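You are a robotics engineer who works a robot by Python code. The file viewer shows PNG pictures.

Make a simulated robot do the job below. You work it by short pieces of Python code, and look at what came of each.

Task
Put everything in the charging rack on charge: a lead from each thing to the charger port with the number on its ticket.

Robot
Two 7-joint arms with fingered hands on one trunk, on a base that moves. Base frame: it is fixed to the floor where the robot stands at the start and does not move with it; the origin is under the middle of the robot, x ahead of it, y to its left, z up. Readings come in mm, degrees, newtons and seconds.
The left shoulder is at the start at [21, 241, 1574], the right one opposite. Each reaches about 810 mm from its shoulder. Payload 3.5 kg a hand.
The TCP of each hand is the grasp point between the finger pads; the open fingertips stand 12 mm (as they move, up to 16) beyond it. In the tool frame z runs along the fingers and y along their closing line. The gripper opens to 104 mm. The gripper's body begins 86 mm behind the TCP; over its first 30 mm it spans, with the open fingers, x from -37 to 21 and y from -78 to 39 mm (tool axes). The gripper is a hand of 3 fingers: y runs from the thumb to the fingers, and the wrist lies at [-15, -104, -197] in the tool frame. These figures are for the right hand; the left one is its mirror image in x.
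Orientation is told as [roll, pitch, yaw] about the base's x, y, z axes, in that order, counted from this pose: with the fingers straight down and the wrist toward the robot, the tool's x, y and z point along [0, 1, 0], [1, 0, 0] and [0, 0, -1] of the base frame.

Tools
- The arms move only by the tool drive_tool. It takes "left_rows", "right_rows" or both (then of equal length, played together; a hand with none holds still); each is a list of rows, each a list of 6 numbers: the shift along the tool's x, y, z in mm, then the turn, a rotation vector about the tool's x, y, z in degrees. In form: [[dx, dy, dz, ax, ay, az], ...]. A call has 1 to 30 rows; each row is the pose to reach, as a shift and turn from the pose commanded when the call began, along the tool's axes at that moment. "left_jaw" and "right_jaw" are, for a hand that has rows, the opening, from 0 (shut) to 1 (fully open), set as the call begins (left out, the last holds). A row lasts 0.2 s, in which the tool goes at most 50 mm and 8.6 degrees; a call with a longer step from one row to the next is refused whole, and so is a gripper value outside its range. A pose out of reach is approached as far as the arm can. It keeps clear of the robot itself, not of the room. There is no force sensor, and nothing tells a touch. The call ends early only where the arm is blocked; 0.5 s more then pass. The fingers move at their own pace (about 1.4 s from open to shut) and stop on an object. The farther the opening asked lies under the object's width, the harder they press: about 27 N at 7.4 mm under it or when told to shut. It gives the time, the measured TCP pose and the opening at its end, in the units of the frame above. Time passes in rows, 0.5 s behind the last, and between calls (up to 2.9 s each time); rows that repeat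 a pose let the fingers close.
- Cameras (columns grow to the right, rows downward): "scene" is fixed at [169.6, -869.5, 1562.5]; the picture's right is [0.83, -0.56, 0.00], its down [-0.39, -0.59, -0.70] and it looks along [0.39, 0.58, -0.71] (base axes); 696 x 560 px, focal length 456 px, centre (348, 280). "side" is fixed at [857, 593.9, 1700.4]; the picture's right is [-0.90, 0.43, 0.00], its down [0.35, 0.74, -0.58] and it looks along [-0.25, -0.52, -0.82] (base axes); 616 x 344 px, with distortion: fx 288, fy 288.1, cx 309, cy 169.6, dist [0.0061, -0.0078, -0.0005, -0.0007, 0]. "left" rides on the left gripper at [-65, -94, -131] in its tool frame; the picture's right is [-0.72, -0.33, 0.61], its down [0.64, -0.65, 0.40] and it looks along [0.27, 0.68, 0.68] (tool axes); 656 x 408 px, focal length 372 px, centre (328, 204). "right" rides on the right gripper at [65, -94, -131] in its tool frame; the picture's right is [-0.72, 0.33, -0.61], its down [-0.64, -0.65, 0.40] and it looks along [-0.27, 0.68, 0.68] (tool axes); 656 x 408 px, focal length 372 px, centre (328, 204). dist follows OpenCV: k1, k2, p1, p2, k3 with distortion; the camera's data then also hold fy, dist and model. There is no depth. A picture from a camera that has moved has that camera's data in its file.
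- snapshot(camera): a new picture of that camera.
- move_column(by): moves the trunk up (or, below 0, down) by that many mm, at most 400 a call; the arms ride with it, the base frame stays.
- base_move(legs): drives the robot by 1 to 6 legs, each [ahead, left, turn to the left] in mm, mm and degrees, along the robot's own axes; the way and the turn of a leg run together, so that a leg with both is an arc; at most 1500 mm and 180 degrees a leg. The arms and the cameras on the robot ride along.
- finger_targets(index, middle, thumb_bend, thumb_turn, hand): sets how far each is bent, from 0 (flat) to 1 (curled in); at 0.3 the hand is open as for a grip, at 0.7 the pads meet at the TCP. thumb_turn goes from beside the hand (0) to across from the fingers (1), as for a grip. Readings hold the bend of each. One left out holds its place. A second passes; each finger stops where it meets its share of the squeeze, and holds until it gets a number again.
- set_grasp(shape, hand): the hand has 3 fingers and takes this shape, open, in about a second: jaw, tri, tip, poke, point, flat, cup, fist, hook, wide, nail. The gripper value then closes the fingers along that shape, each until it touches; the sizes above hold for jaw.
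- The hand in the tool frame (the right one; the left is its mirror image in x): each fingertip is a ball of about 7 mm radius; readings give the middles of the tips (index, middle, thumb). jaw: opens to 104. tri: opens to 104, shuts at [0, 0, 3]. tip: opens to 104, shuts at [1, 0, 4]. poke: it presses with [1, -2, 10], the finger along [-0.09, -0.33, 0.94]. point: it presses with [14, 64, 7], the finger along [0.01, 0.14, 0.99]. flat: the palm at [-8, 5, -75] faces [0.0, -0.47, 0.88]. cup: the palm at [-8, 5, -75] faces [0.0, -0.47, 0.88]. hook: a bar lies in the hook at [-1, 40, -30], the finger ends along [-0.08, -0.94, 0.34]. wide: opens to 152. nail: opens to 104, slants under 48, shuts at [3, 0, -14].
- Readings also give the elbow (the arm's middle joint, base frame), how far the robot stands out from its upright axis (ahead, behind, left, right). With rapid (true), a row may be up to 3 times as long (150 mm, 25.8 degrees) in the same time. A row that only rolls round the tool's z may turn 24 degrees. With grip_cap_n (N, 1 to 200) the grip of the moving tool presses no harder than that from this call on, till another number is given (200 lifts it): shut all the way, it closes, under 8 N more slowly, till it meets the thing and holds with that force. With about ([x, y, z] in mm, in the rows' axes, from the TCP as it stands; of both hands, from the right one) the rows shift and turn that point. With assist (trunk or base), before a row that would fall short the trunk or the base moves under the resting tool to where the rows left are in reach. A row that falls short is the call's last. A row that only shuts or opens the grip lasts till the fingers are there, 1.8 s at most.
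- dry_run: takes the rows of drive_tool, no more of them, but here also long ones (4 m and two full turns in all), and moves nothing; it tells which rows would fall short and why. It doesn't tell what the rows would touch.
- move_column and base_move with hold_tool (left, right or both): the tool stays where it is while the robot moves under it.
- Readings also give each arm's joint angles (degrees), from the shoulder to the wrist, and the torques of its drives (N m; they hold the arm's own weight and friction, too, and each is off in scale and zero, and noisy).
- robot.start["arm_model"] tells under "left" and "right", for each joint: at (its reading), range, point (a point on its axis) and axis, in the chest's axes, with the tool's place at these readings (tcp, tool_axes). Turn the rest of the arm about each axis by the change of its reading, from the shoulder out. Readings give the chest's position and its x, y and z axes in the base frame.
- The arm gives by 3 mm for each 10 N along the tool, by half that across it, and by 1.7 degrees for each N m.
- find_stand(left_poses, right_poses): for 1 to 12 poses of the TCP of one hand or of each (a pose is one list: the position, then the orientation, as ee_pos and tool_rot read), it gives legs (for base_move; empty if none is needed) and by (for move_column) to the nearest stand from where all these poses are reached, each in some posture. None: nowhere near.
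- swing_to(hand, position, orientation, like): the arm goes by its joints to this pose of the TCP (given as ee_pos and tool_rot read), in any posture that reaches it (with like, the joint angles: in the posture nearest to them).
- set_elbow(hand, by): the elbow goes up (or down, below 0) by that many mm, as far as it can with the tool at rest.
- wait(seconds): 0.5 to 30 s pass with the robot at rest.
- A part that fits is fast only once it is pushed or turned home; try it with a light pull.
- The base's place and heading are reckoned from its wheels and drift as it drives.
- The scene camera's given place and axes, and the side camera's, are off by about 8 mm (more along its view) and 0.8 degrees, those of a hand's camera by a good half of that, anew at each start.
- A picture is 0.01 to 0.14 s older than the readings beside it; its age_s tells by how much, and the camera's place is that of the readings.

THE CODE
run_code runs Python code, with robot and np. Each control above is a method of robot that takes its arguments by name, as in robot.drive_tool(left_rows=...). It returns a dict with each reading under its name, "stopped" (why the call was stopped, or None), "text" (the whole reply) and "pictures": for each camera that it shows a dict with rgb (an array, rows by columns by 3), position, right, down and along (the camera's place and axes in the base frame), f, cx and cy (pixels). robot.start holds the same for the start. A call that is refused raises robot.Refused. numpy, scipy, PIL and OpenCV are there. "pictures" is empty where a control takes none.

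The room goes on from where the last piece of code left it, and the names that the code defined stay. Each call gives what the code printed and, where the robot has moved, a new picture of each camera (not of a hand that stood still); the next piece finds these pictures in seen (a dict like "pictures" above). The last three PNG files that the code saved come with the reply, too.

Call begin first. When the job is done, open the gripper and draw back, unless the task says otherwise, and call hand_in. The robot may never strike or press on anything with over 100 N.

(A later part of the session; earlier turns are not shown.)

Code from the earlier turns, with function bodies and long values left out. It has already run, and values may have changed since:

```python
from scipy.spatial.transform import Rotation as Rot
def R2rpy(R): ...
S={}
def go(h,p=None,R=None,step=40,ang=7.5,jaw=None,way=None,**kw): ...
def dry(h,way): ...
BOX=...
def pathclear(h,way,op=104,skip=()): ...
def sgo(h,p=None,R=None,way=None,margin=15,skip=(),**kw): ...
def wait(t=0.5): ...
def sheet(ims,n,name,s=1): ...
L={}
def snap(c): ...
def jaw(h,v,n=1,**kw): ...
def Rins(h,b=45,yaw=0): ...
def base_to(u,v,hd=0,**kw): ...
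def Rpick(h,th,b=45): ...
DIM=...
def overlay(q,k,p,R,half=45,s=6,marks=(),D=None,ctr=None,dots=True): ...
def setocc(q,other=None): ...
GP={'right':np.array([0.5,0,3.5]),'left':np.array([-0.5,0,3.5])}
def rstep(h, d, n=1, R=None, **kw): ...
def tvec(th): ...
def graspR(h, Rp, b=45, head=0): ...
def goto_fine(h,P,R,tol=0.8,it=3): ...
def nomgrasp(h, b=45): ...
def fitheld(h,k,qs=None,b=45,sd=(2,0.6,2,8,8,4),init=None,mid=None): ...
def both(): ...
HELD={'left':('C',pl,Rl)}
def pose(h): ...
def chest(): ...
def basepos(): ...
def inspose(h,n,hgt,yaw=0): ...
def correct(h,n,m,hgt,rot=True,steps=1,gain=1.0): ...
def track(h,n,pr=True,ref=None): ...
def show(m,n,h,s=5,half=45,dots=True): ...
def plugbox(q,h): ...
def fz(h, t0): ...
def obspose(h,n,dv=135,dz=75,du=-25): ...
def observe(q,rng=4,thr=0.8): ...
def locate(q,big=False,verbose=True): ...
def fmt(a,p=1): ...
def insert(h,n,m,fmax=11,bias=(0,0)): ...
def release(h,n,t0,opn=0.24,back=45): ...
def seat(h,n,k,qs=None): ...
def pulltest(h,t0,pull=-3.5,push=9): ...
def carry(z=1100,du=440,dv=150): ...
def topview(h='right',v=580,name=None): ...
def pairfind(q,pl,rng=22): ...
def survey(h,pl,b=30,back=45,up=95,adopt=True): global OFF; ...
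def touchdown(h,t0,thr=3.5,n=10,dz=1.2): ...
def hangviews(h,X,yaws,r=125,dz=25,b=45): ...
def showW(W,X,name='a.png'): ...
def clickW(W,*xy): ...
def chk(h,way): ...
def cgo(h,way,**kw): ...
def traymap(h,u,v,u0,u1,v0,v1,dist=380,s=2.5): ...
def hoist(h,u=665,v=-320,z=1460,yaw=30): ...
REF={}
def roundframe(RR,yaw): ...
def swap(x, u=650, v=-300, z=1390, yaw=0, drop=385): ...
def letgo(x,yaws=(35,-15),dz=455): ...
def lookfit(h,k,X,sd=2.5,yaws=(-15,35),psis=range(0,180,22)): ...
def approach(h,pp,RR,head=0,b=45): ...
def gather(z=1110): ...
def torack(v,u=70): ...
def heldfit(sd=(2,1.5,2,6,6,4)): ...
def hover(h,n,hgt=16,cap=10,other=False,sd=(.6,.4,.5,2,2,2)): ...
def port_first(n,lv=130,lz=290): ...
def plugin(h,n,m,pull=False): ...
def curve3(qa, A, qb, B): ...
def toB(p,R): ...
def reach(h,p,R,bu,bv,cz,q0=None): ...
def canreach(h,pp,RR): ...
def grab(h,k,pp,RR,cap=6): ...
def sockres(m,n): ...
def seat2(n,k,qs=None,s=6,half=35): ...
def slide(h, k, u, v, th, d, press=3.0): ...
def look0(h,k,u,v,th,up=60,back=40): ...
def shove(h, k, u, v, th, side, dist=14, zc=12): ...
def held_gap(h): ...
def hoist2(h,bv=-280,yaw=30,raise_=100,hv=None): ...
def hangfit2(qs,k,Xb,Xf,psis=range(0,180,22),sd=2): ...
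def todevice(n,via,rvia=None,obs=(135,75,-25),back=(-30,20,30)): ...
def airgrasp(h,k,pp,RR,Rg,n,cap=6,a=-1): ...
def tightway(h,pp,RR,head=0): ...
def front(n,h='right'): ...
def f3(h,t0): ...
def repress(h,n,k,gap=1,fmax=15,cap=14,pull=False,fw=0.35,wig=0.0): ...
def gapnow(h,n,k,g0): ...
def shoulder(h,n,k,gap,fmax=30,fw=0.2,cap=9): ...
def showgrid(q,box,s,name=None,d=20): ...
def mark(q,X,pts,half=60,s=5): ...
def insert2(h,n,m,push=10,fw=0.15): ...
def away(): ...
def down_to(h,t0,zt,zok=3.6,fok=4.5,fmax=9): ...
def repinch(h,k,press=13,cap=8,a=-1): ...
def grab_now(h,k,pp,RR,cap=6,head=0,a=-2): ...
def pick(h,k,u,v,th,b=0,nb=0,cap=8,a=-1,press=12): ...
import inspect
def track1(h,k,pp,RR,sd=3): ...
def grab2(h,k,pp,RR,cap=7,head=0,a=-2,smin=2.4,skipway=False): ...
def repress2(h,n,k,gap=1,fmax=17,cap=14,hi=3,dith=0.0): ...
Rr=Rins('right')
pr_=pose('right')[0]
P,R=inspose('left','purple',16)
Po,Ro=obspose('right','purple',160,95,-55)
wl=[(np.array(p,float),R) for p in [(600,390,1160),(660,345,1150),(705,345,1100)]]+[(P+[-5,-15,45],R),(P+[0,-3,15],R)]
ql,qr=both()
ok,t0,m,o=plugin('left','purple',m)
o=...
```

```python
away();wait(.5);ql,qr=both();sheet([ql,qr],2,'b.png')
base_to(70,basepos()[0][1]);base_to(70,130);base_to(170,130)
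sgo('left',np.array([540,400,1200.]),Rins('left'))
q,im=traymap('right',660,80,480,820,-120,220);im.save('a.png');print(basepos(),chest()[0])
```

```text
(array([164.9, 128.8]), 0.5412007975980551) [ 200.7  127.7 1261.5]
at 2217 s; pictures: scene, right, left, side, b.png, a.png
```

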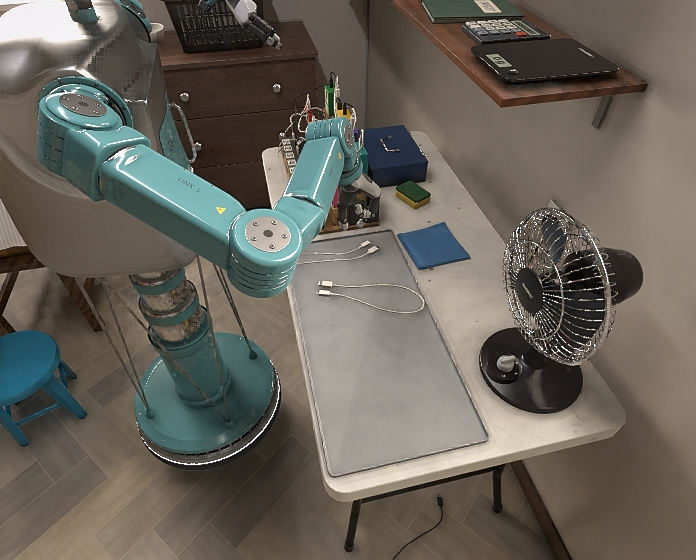

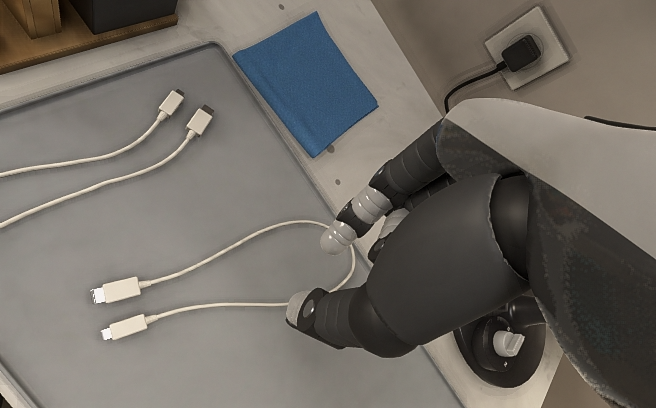

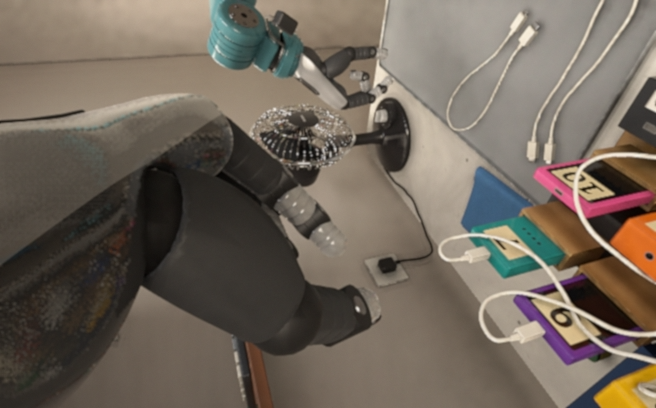

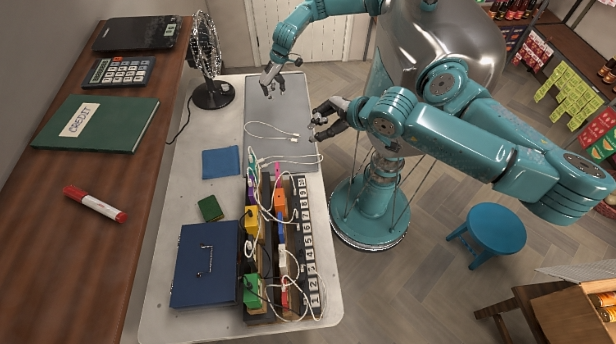

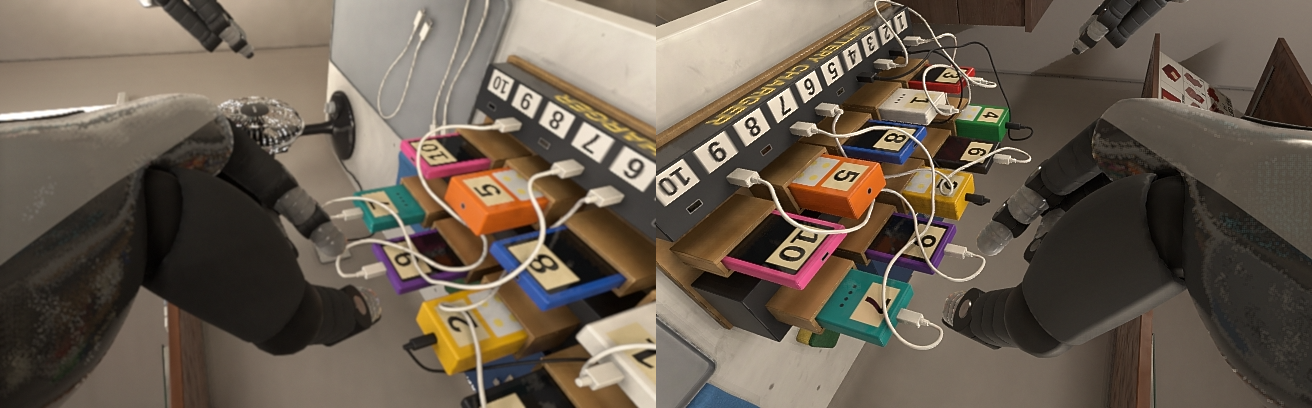

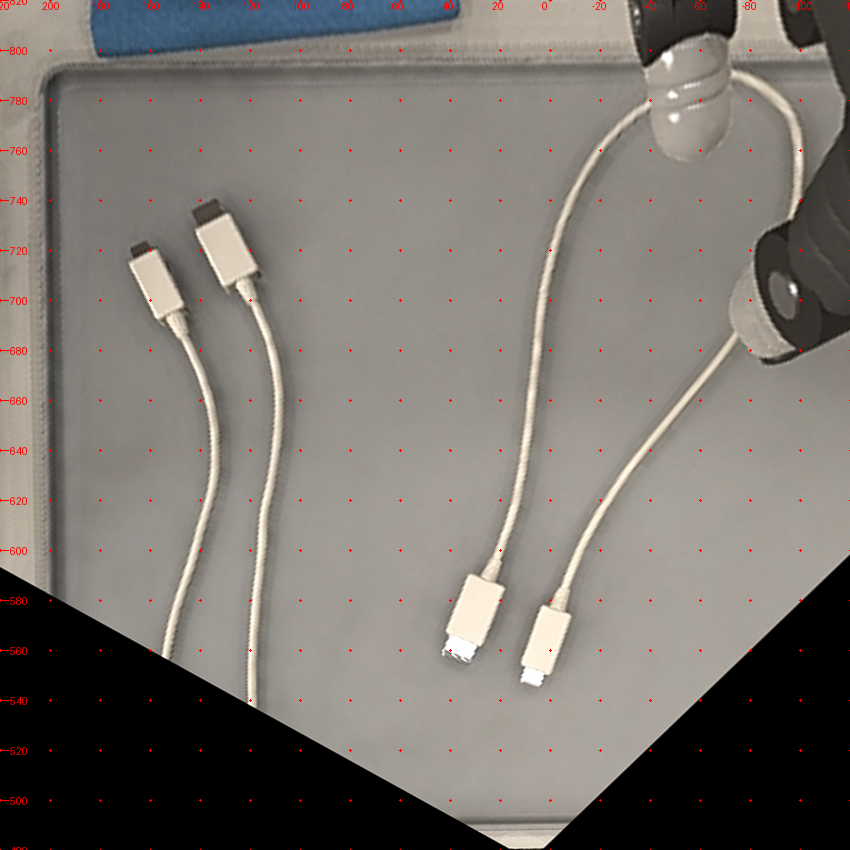

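```python
for h,uu,vv,tt in [('left',706,157,25),('right',720,129,27),('right',577,30,160),('left',564,1,160)]:
    R_=Rpick(h,tt,0);way=[(np.array([uu,vv,850.])-32*tvec(tt),R_),(np.array([uu,vv,748.]),R_)]
    print(h,uu,vv,tt,dry(h,way)[:230].replace('\n',' '),pathclear(h,way,10,('table',)))
print(BOX)
```

```text
left 706 157 25 left hand would fall short: row 1, 2 (row 1: joint 7 at its end (1 is at the shoulder); short by 77.0 mm and 27.0 degrees; the last pose is in reach with the trunk moved by -250.0 mm; with assist the robot looks for a place from w (25.6, 'front')
right 720 129 27 right hand would fall short: row 2 (row 2: joint 2 at its end (1 is at the shoulder); short by 65.0 mm and 0.0 degrees; the last pose is in reach with the trunk moved by -150.0 mm; with assist the robot looks for a place from whic (0.0, 'back')
right 577 30 160 every row is in reach right fingertips at the last pose, as now bent (base frame): [[529.0, -196.0, 745.0], [519.0, -219.0, 796.0], [501.0, -224.0, 746.0]] (174.5, 'charger')
left 564 1 160 every row is in reach left fingertips at the last pose, as now bent (base frame): [[484.0, -240.0, 742.0], [505.0, -230.0, 793.0], [511.0, -214.0, 743.0]] (112.0, 'front')
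[('table', [490, -460, 0], [1100, 745, 747]), ('charger', [560, 245, 0], [620, 710, 800]), ('front', [635, 245, 0], [685, 710, 915]), ('back', [705, 245, 0], [765, 710, 985]), ('shelf', [850, 0, 1130], [1100, 1100, 1330]), ('fan', [845, -470, 0], [1100, -130, 1160]), ('cash', [760, 400, 0], [1000, 720, 850])]
at 2217 s; pictures: scene, side
```

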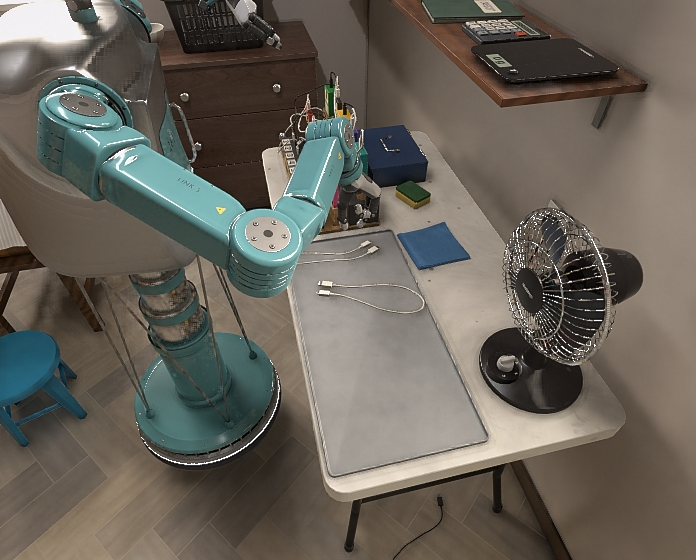

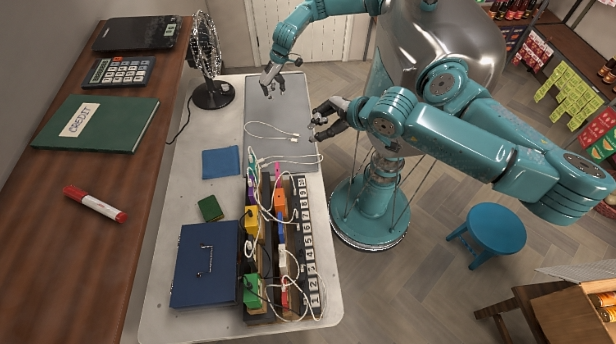

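```python
R_=Rpick('right',160,0);print(R_[:,1],R2rpy(pose('right')[1]),pose('right')[0])
cgo('right',[(np.array([610,-20,930.]),Rpick('right',110,0)),(np.array([607,19,860.]),R_)],step=25,skip=('table',))
u,v,th,im=look0('right','A',577,30,160,up=35,back=32);print(u,v,th)
o=pick('right','A',u,v,th%360,nb=-1);sheet([im.resize((400,400))]+o,4,'a.png')
```

```text
[0.3 0.9 0. ] [ 0.4 13.7 17.6] [630.6 -15.1 964. ]
plug [576.8  30.5 747.9] 158.7 4.47 0.28 139
576.779453215537 30.457296075741976 158.7274103771336
plug [577.   27.9 747.9] 158.7 4.27 0.28 135
go err right 3.3 0.3
plug [575.5  29.8 747.9] 158.3 4.13 0.32 119
down 5.6:0 5.9:-0 3.6:0
down 2.2:1 2.0:4 2.4:9 2.0:11 2.6:6 2.2:12
at [1.4 2.3 2.2]
gap 16.8 [[0.9, 13.1, 1.8], [-9.1, -2.3, -58.0], [1.4, -14.3, 2.8]]
held right offs(a,w,n) [-0.   0.2  3.9] rot [-0.7  1.9 -1.3] 3.95 0.41 57 [0.3 0.5 0.7 1.9 2.1 1.5]
at 2236 s; pictures: scene, right, side, a.png
```

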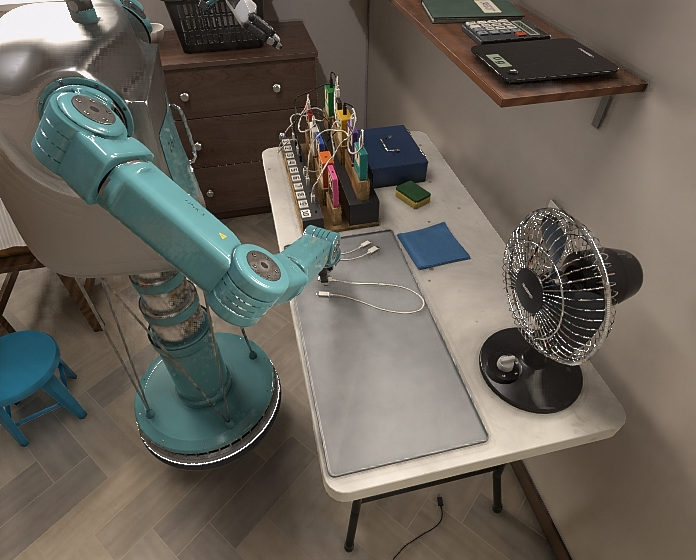

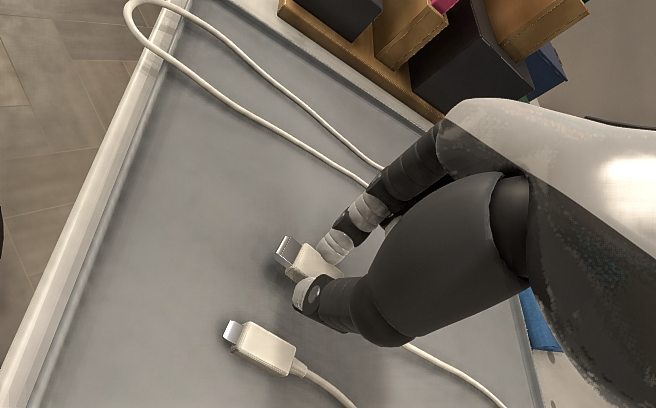

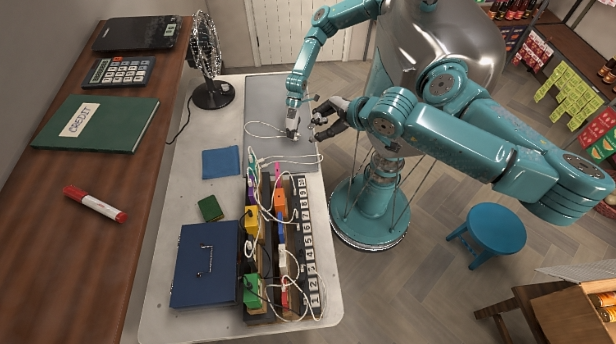

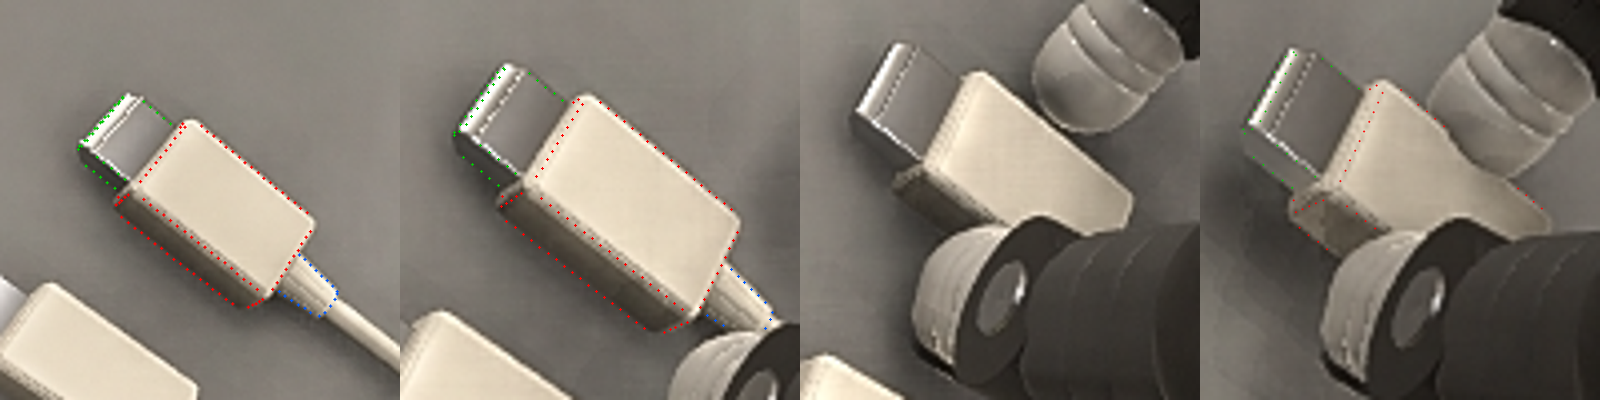

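```python
X=hoist2('right',bv=None,hv=20,raise_=0)
base_to(150,-10);p_,R_=pose('right');print(p_);base_to(150,-80);p_,R_=pose('right');go('right',np.array([640,p_[1]+65,1495]),R_,step=8);base_to(150,-150);p_,R_=pose('right');go('right',np.array([640,-130,1495]),R_,step=8)
wait(3);X=pose('right')[0]-[0,0,510];print(X,held_gap('right'),basepos())
sgo('left',np.array([600,60,1100.]),Rins('left'))
W=hangviews('left',X,(10,-35)); showW(W,X)
```

```text
go err right 3.6 0.1
gap 16.1
go err right 3.2 0.2
gap 14.9
[ 666.5 -116.9 1458. ]
[ 642.1 -129.7  983.6] 15.0 (array([ 148.1, -148.1]), 0.7412007975980544)
at 2270 s; pictures: scene, right, left, side, a.png
```

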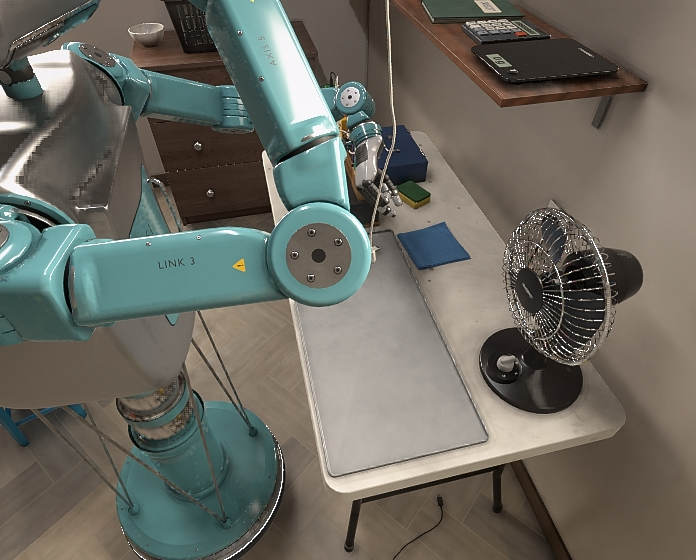

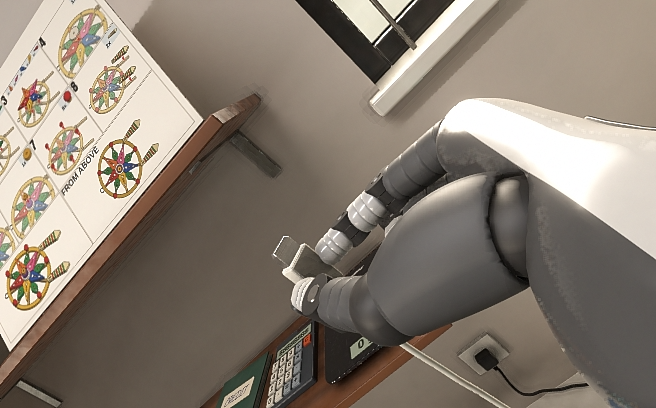

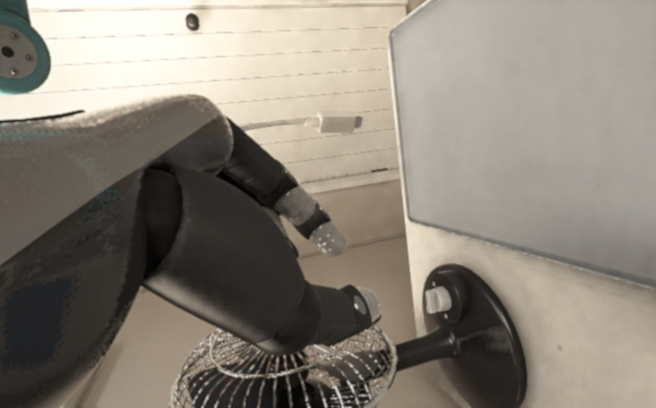

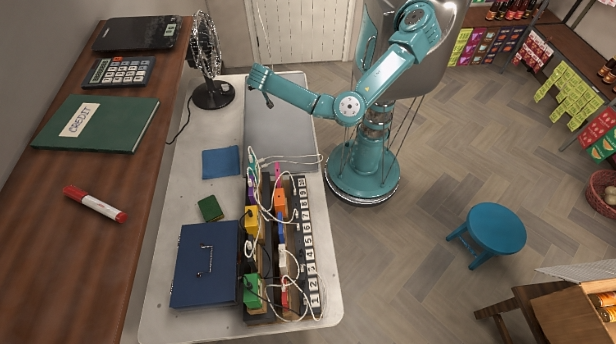

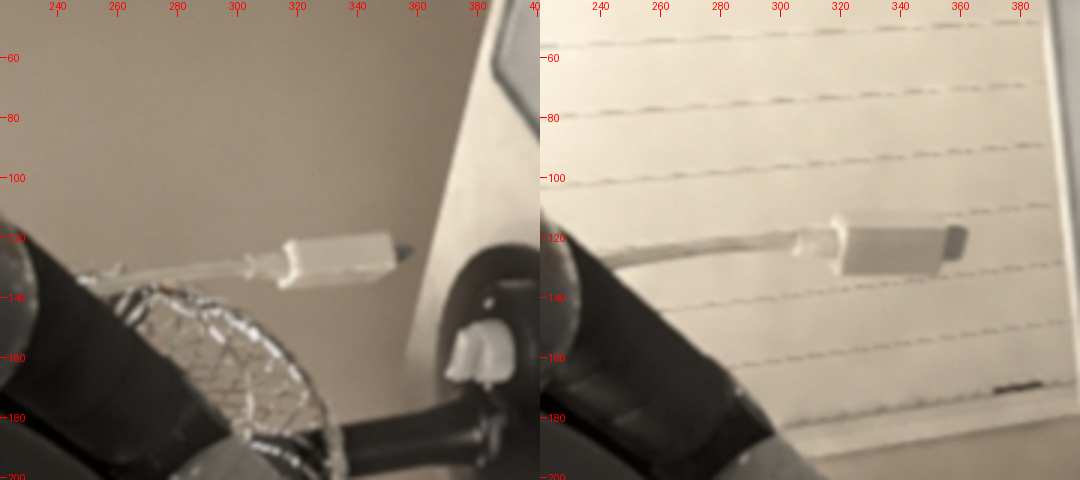

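```python
Xb,e1=clickW(W,(288,263),(838,245)); Xf,e2=clickW(W,(390,254),(940,246));print(Xb,Xf,e1,e2,np.linalg.norm(Xb-Xf))
pp,RR=hangfit2(W,'C',Xb,Xf)
sheet([overlay(q,'C',pp,RR,35,6) for q in W],2,'a.png')
for hd in (0,-90):
    way,Rg,n_,Pg=tightway('left',pp,RR,hd);print(hd,R2rpy(Rg),n_,dry('left',way+[(Pg,Rg)])[:150])
```

```text
[ 643.7 -123.6  980.3] [ 646.3 -125.3  954.2] [0.7, 0.7] [0.0, 0.0] 26.206828697795277
hang [ 644.5 -123.3  968.7] axis [0.1, -0.04, -0.99] psi 144.2 [(154, 2.88), (132, 2.85), (176, 2.74), (0, 2.68)] 0.34 [0.2 0.1 0.1 1.2 0.5 0.7]
0 [ 46.2  -6.1 -35.8] [0.6 0.8 0. ] every row is in reach
left fingertips at the last pose, as now bent (base frame): [[520.0, -393.0, 971.0], [480.0, -385.0, 1009.0], [502.0, -361.0, 96
-90 [ 43.8   6.1 144.2] [-0.6 -0.8 -0. ] left hand would fall short: row 2, 3, 4 (row 2: joint 7 at its end (1 is at the shoulder); short by 36.0 mm and 47.0 degrees; the last pose is in reac
at 2270 s; pictures: scene, side, a.png
```

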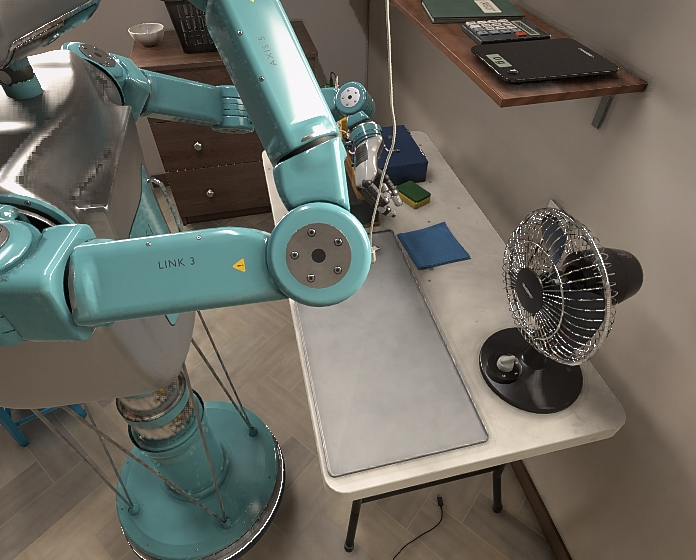

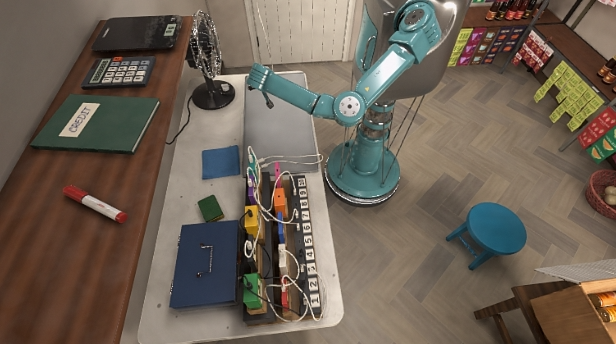

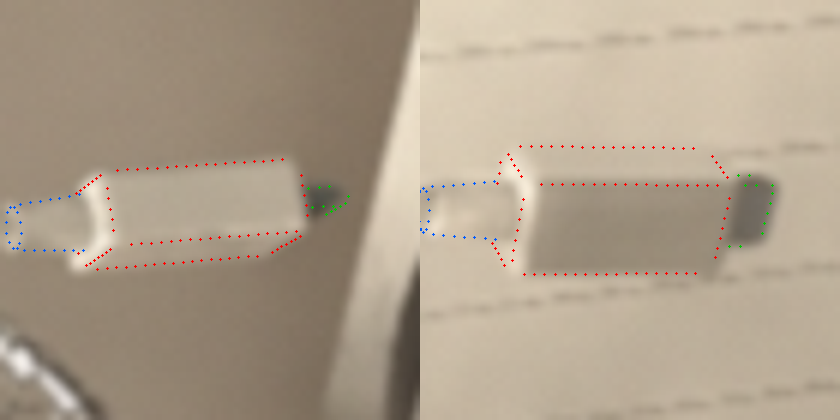

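```python
def tightway(h,pp,RR,head=0):
    Rg,n=graspR(h,RR,45,head);Pg=pp-Rg@GP[h];R0_=pose(h)[1];d0=pose(h)[0]-pp;d1=-62*n-20*Rg[:,1]
    a0,a1=[np.arctan2(-d[1],-d[0]) for d in(d0,d1)];r0,r1=np.hypot(*d0[:2]),np.hypot(*d1[:2])   # angles counted from the robot's side
    w=Rot.from_matrix(R0_.T@Rg).as_rotvec();K=max(2,int(np.ceil(abs(a1-a0)/0.6)));way=[]
    for i in range(1,K):
        t=i/K;a=a0+(a1-a0)*t;r=max(r0+(r1-r0)*t,85);way.append((pp+[-r*np.cos(a),-r*np.sin(a),d0[2]+(d1[2]-d0[2])*t],R0_@Rot.from_rotvec(w*t).as_matrix()))
    return way+[(pp+d1,Rg),(Pg-50*n,Rg)],Rg,n,Pg
src=inspect.getsource(grab2).replace('way=way[:2]+','way=way[:-1]+').replace('way=way[2:]','way=way[-1:]');exec(src);GRAB2SRC=src
way,Rg,n_,Pg=tightway('left',pp,RR,0);print([np.round(w[0]-pp) for w in way],dry('left',way+[(Pg,Rg)])[:150])
ok,o,n_=grab2('left','C',pp,RR);print(ok);sheet(o,len(o),'a.png')
if ok: pl2,Rl2,oo=fitheld('left','C',None,sd=(3,0.4,3,10,6,4));HELD['left']=('C',pl2,Rl2)
print(held_gap('right'))
```

```text
[array([  8., 107.,  30.]), array([-46.,  85.,  21.]), array([-76.,  41.,  13.]), array([-85.,  -6.,   5.]), array([-52., -39.,  -3.]), array([-31., -42.,   2.])] every row is in reach
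left fingertips at the last pose, as now bent (base frame): [[520.0, -393.0, 971.0], [480.0, -385.0, 1009.0], [502.0, -361.0, 96
stand-off [-1.8 5.3 -6.2] 3.81
moved [-0.5 1.1 -0.6] off [-1.2 -1.0 0.3] 4.33
gap 12.3
held left offs(a,w,n) [3.8 0.7 5.2] rot [ 8.6 -3.5 -2.9] 3.09 0.57 48 [0.6 1.  1.4 2.6 1.5 1.2]
True
held left offs(a,w,n) [3.3 1.4 4.3] rot [ 8.2 -3.9 -3.6] 3.19 0.58 52 [0.3 0.4 0.6 2.6 1.2 0.9]
16.0
at 2284 s; pictures: scene, left, side, a.png
```

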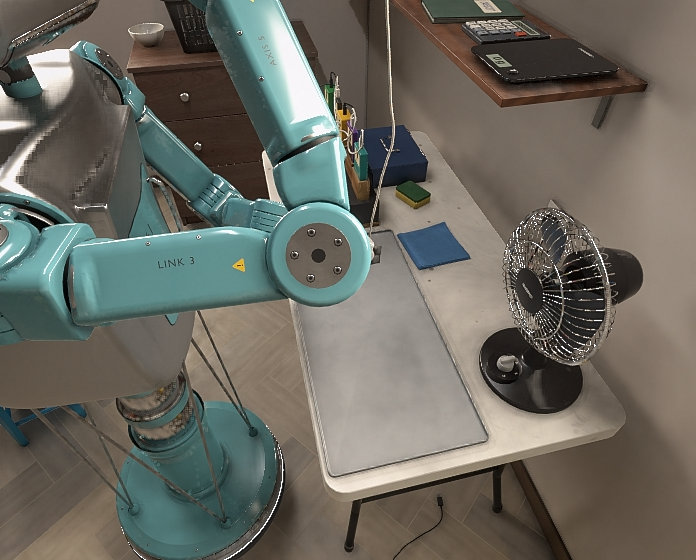

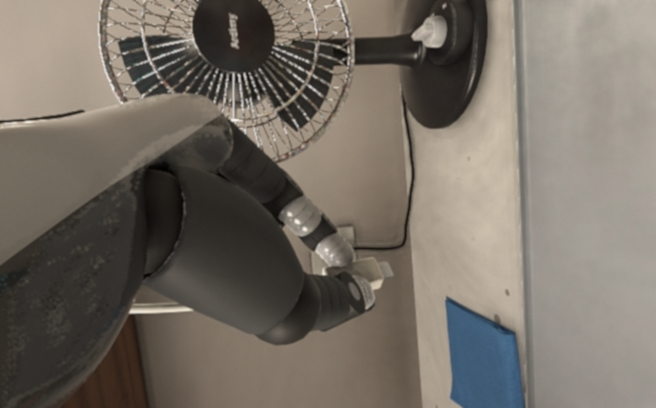

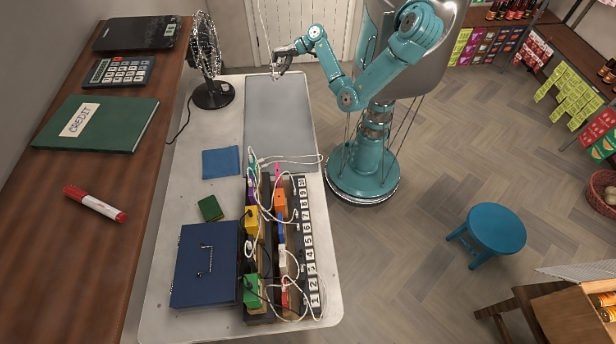

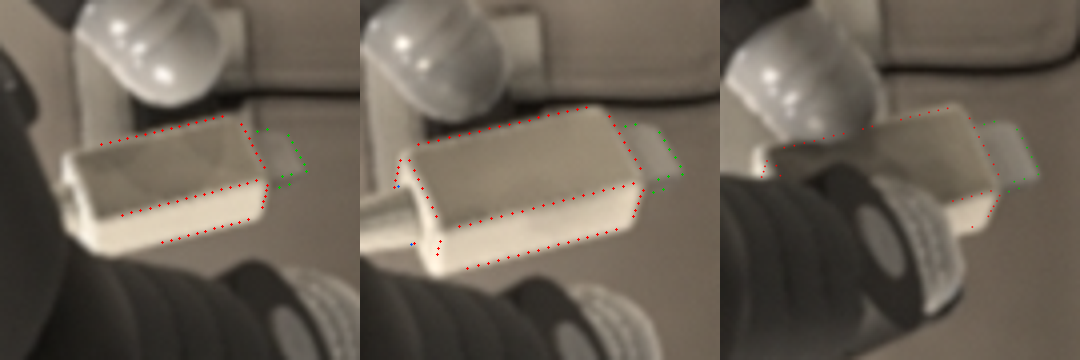

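```python
def regrip(h,k,cap=7,a=-2):
    pt,Rt=pose(h);_,pl,Rl=HELD[h];p1=pt+Rt@pl;R1=Rt@Rl
    jaw(h,(2*DIM[k]['hw']+13)/104,n=3);wait(1.5)
    q2,p2,R2,s2=track1(h,k,p1,R1,2);ray_=p1-q2['position'];ray_/=np.linalg.norm(ray_);dd=(p2-p1)@ray_;p2=p2-0.85*dd*ray_;o=[overlay(q2,k,p2,R2,45,4)]
    pt,Rt=pose(h);Rn=Rt@nomgrasp(h);d=p2+a*R2[:,0]-pt-Rt@GP[h];print('depth',round(dd,1),'moved',fmt(Rn.T@(p2-p1)),'off',fmt(Rn.T@d),round(s2,2))
    if s2<2.4: return False,o
    rstep(h,d,2);wait(.5);goto_fine(h,pt+d,Rt,it=1)
    jaw(h,0,n=3,grip_cap_n=4);jaw(h,0,n=2,grip_cap_n=cap);wait(0.5);print('gap',held_gap(h),S[h+'_fingertips'])
    pl,Rl,oo=fitheld(h,k,None,sd=(3,0.4,3,10,6,4));HELD[h]=(k,pl,Rl);REF[h]=setocc(snap(h))
    return True,o+[oo[0].resize((360,360))]
ok,o=regrip('left','C');print(ok);sheet(o,len(o),'a.png')
```

```text
depth -5.0 moved [-0.9 -0.9 -1.2] off [0.4 0.5 2.9] 3.49
gap 12.6 [[-1.2, 9.2, 4.9], [8.7, -1.9, -58.4], [0.2, -14.0, 2.9]]
held left offs(a,w,n) [2.3 3.5 1.8] rot [ 3.7 -2.4  0.5] 2.98 0.52 54 [0.6 0.9 1.3 2.5 1.4 1.2]
True
at 2291 s; pictures: scene, left, side, a.png
```

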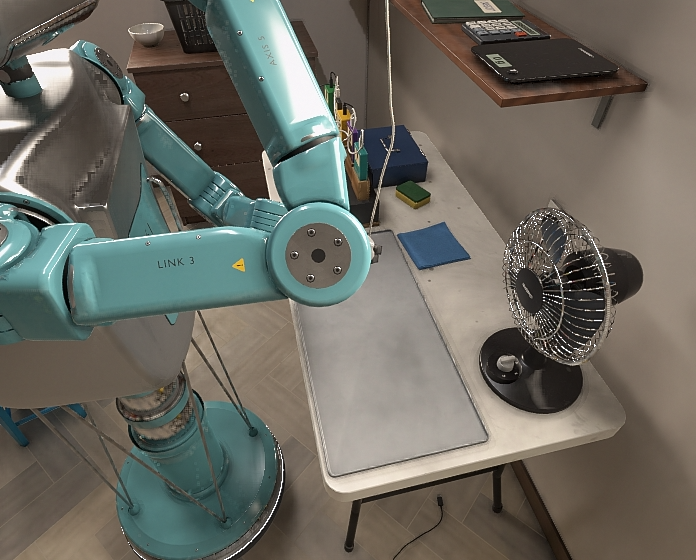

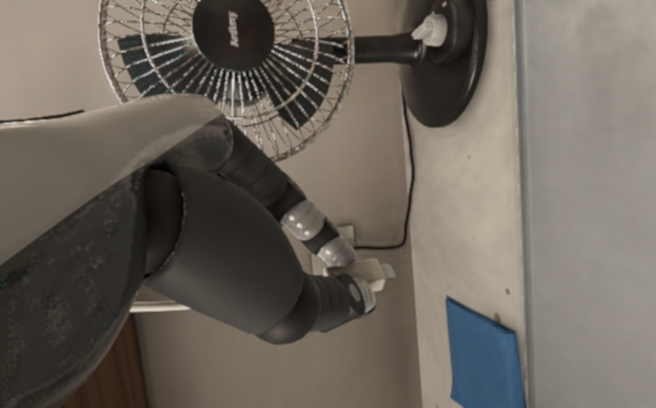

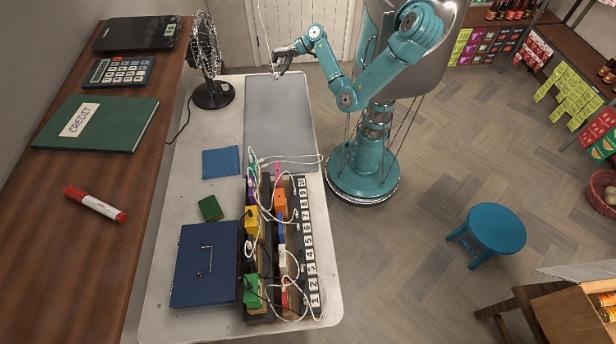

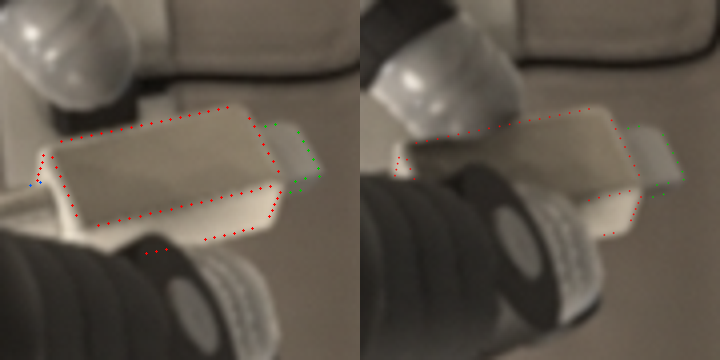

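```python
k,pl,Rl=HELD['left'];cam=np.array([-65,-94,-131.]);pl=cam+(pl-cam)*(94-2.4)/(94+pl[1]);print(nomgrasp('left').T@(pl-GP['left']));HELD['left']=(k,pl,Rl)
ok,o=regrip('left','C');print(ok);sheet(o,len(o),'a.png')
```

```text
[2.9 2.4 3.5]
depth -5.3 moved [-0.6 -1.3 -1.6] off [0.3 1.1 1.8] 3.66
gap 13.6 [[-1.3, 12.7, 4.2], [8.3, -1.4, -57.9], [-0.4, -11.5, 3.5]]
held left offs(a,w,n) [ 2.1 -0.6  2.2] rot [ 3.5 -4.6 -2.6] 2.91 0.32 48 [0.2 0.4 0.5 3.  1.1 1. ]
True
at 2299 s; pictures: scene, side, a.png
```

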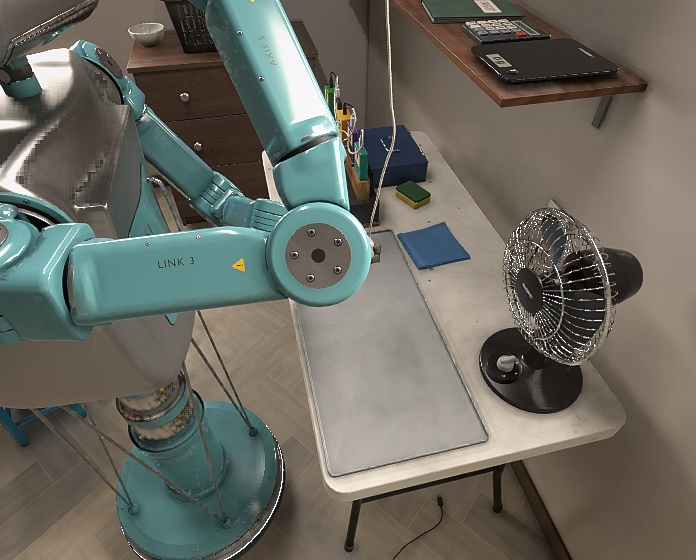

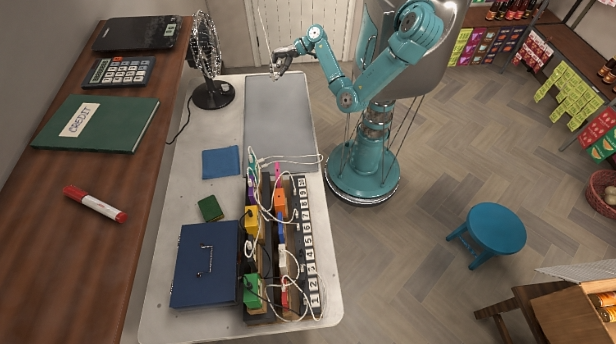

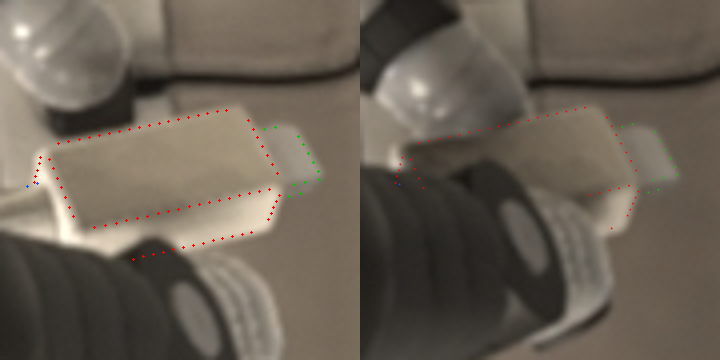

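```python
swap('right',u=665,v=-130,yaw=0);print(held_gap('left'),held_gap('right'))
if held_gap('left')>10.5:
    W,X=letgo('right',dz=435)
print(held_gap('left'))
```

```text
4.9 0.0
11.8 -0.1
go err right 3.9 0.5
12.2
at 2325 s; pictures: scene, right, left, side, a.png
```

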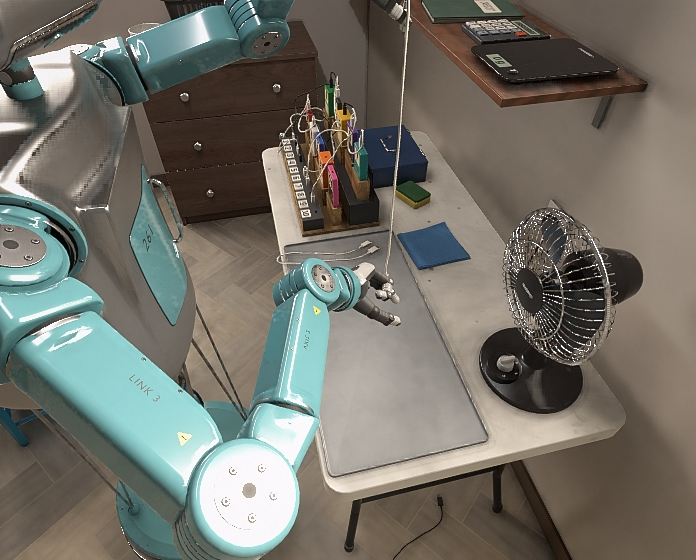

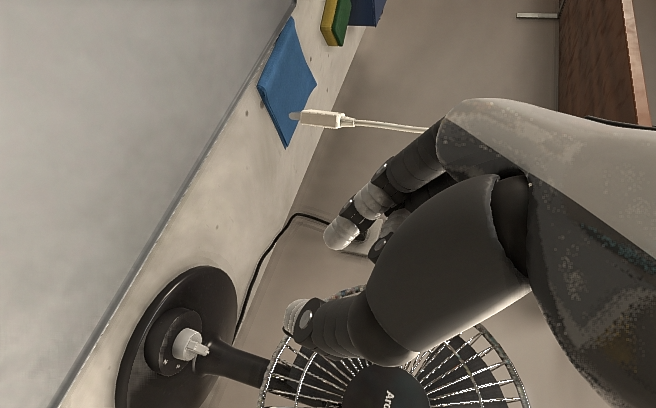

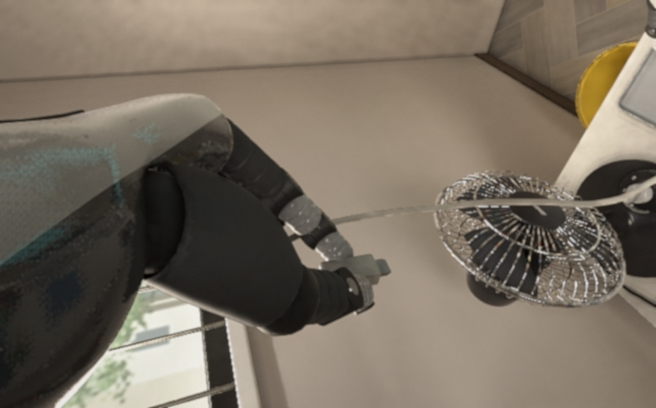

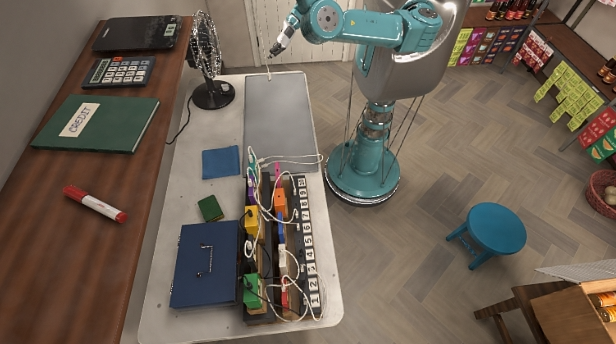

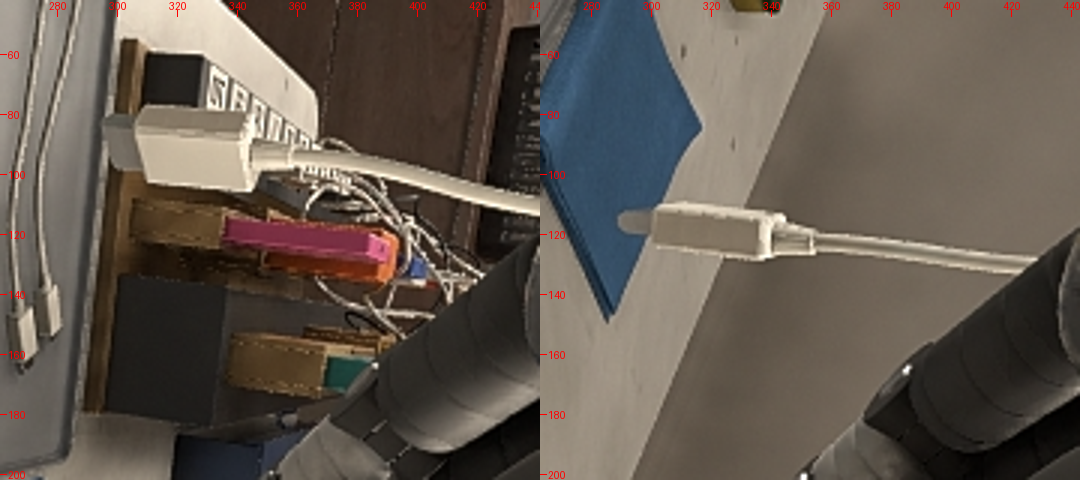

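```python
Xb,e1=clickW(W,(250,152),(768,237)); Xf,e2=clickW(W,(138,143),(655,226));print(Xb,Xf,e1,e2,np.linalg.norm(Xb-Xf))
pp,RR=hangfit2(W,'A',Xb,Xf)
sheet([overlay(q,'A',pp,RR,35,6) for q in W],2,'a.png')
for hd in (0,90):
    way,Rg,n_,Pg=tightway('right',pp,RR,hd);print(R2rpy(Rg),n_,dry('right',way+[(Pg,Rg)])[:150])
```

```text
[ 660.4 -166.5  950.1] [ 660.5 -166.8  924. ] [0.4, 0.4] [0.5, 0.5] 26.09945435653314
hang [ 660.6 -166.   938.5] axis [-0.0, 0.02, -1.0] psi 48.8 [(44, 4.65), (66, 4.53), (22, 4.49), (88, 4.44)] 0.4 [0.1 0.1 0.1 0.6 0.2 0.5]
[-44.1  -0.7  48.8] [ 0.8 -0.7 -0. ] every row is in reach
right fingertips at the last pose, as now bent (base frame): [[530.0, -414.0, 940.0], [492.0, -397.0, 982.0], [484.0, -432.0, 94
[ -45.9    0.7 -131.2] [-0.8  0.7  0. ] right hand would fall short: row 2, 3, 4, 5 (row 2: joint 7 at its end (1 is at the shoulder); short by 13.0 mm and 15.0 degrees; no clear posture rea
at 2325 s; pictures: scene, side, a.png
```

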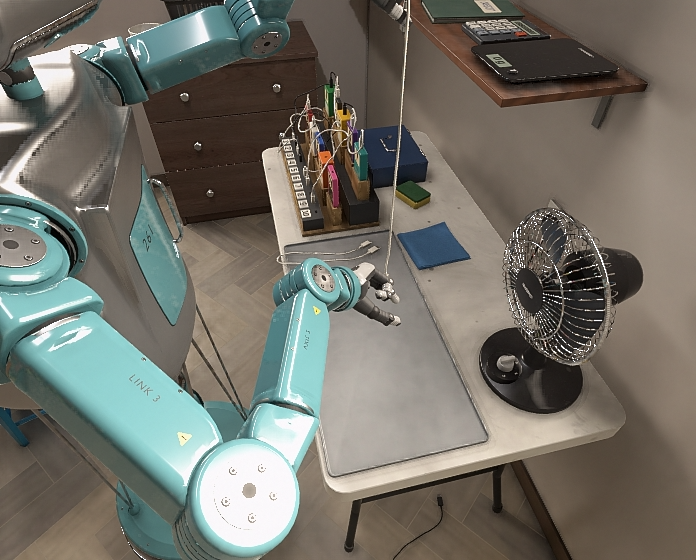

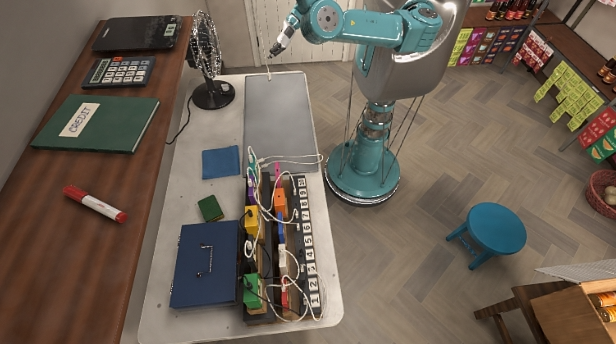

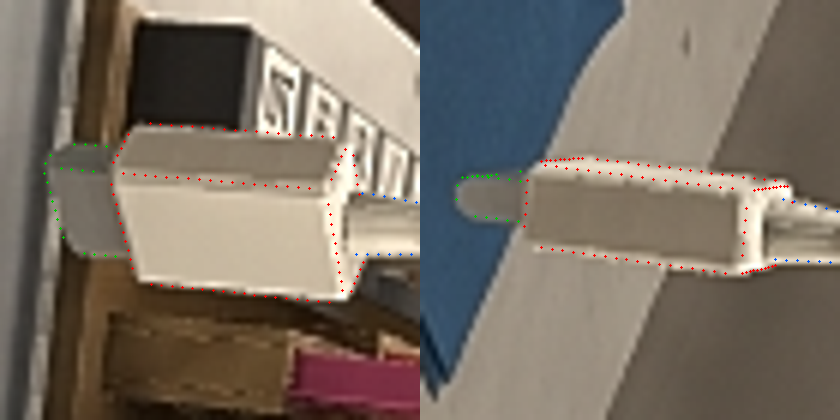

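```python
ok,o,n_=grab2('right','A',pp,RR,7,head=0,a=-3);print(ok)
if ok: pl2,Rl2,oo=fitheld('right','A',None,sd=(3,0.4,3,10,6,4));HELD['right']=('A',pl2,Rl2)
sheet(o,len(o),'a.png');print(held_gap('left'))
```

```text
stand-off [0.1 1.8 -0.1] 3.24
moved [0.4 -0.2 0.2] off [-0.8 0.8 1.6] 4.14
gap 15.8
held right offs(a,w,n) [ 3.4 -2.  -1.8] rot [-4.  -0.6 -2.6] 4.39 0.33 84 [0.3 0.5 0.7 1.6 1.  0.8]
True
held right offs(a,w,n) [ 3.5 -1.8 -1.6] rot [-3.9 -0.4 -2.8] 4.29 0.33 85 [0.2 0.3 0.5 1.6 0.9 0.8]
11.8
at 2338 s; pictures: scene, right, side, a.png
```

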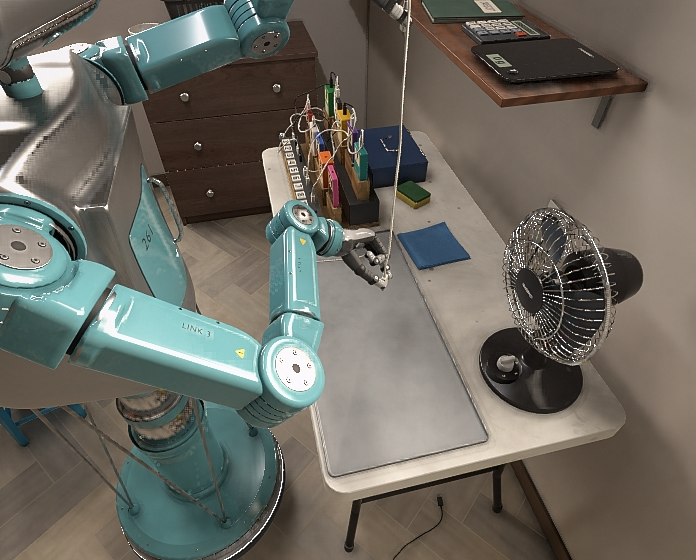

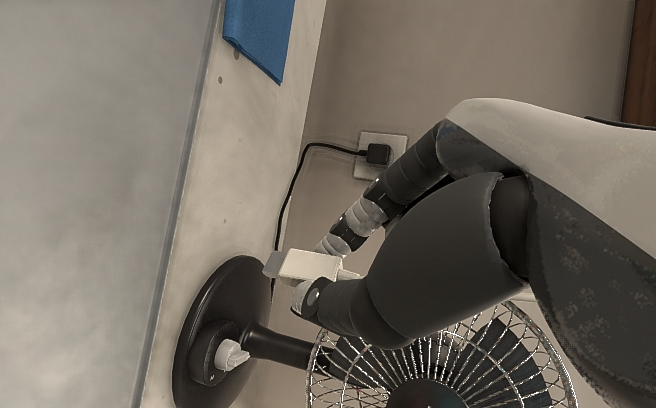

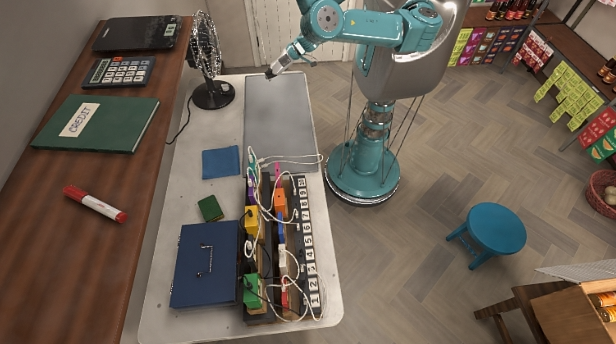

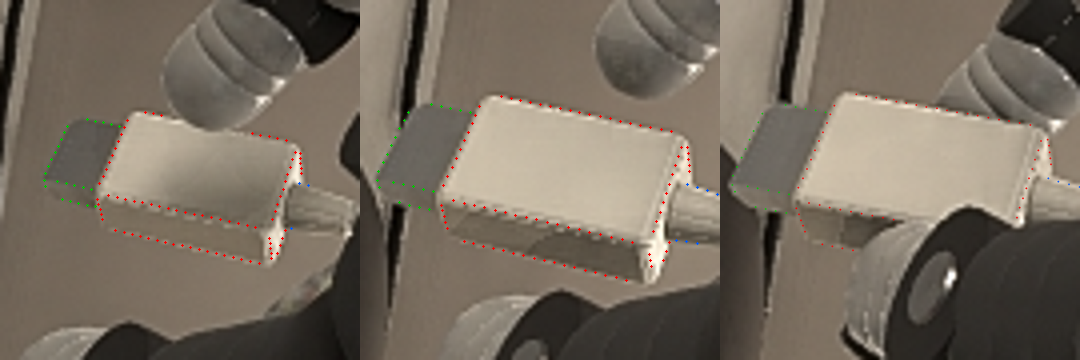

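```python
p_,R_=pose('right');go('right',way=[(p_+[0,-3,35],R_),(p_+[-10,-40,75],Rins('right'))],step=14,ang=4)
gather();print(held_gap('left'),held_gap('right'));torack(420);o=heldfit(sd=(2,1.5,2.5,10,6,4));sheet(o,4,'a.png');print(basepos(),L['p8'],L['blue'])
```

```text
11.8 15.8
loc left [-4.4 -0.3  0.3] yaw 0.09 7 bad [] sd [0.56, 0.41, 0.37]
held left offs(a,w,n) [1.7 0.2 1.6] rot [ 3.  -5.8  0. ] 2.9 0.45 95 [0.1 0.1 0.2 2.1 0.9 0.9]
held right offs(a,w,n) [ 4.2 -1.9 -1. ] rot [-1.7 -1.8 -3.7] 3.38 0.39 148 [0.1 0.1 0.2 1.3 0.6 0.6]
(array([ 70.1, 414.7]), 0.6281360877609252) [587.8 366.4 790.4] [640.  482.4 902.4]
at 2351 s; pictures: scene, right, left, side, a.png
```

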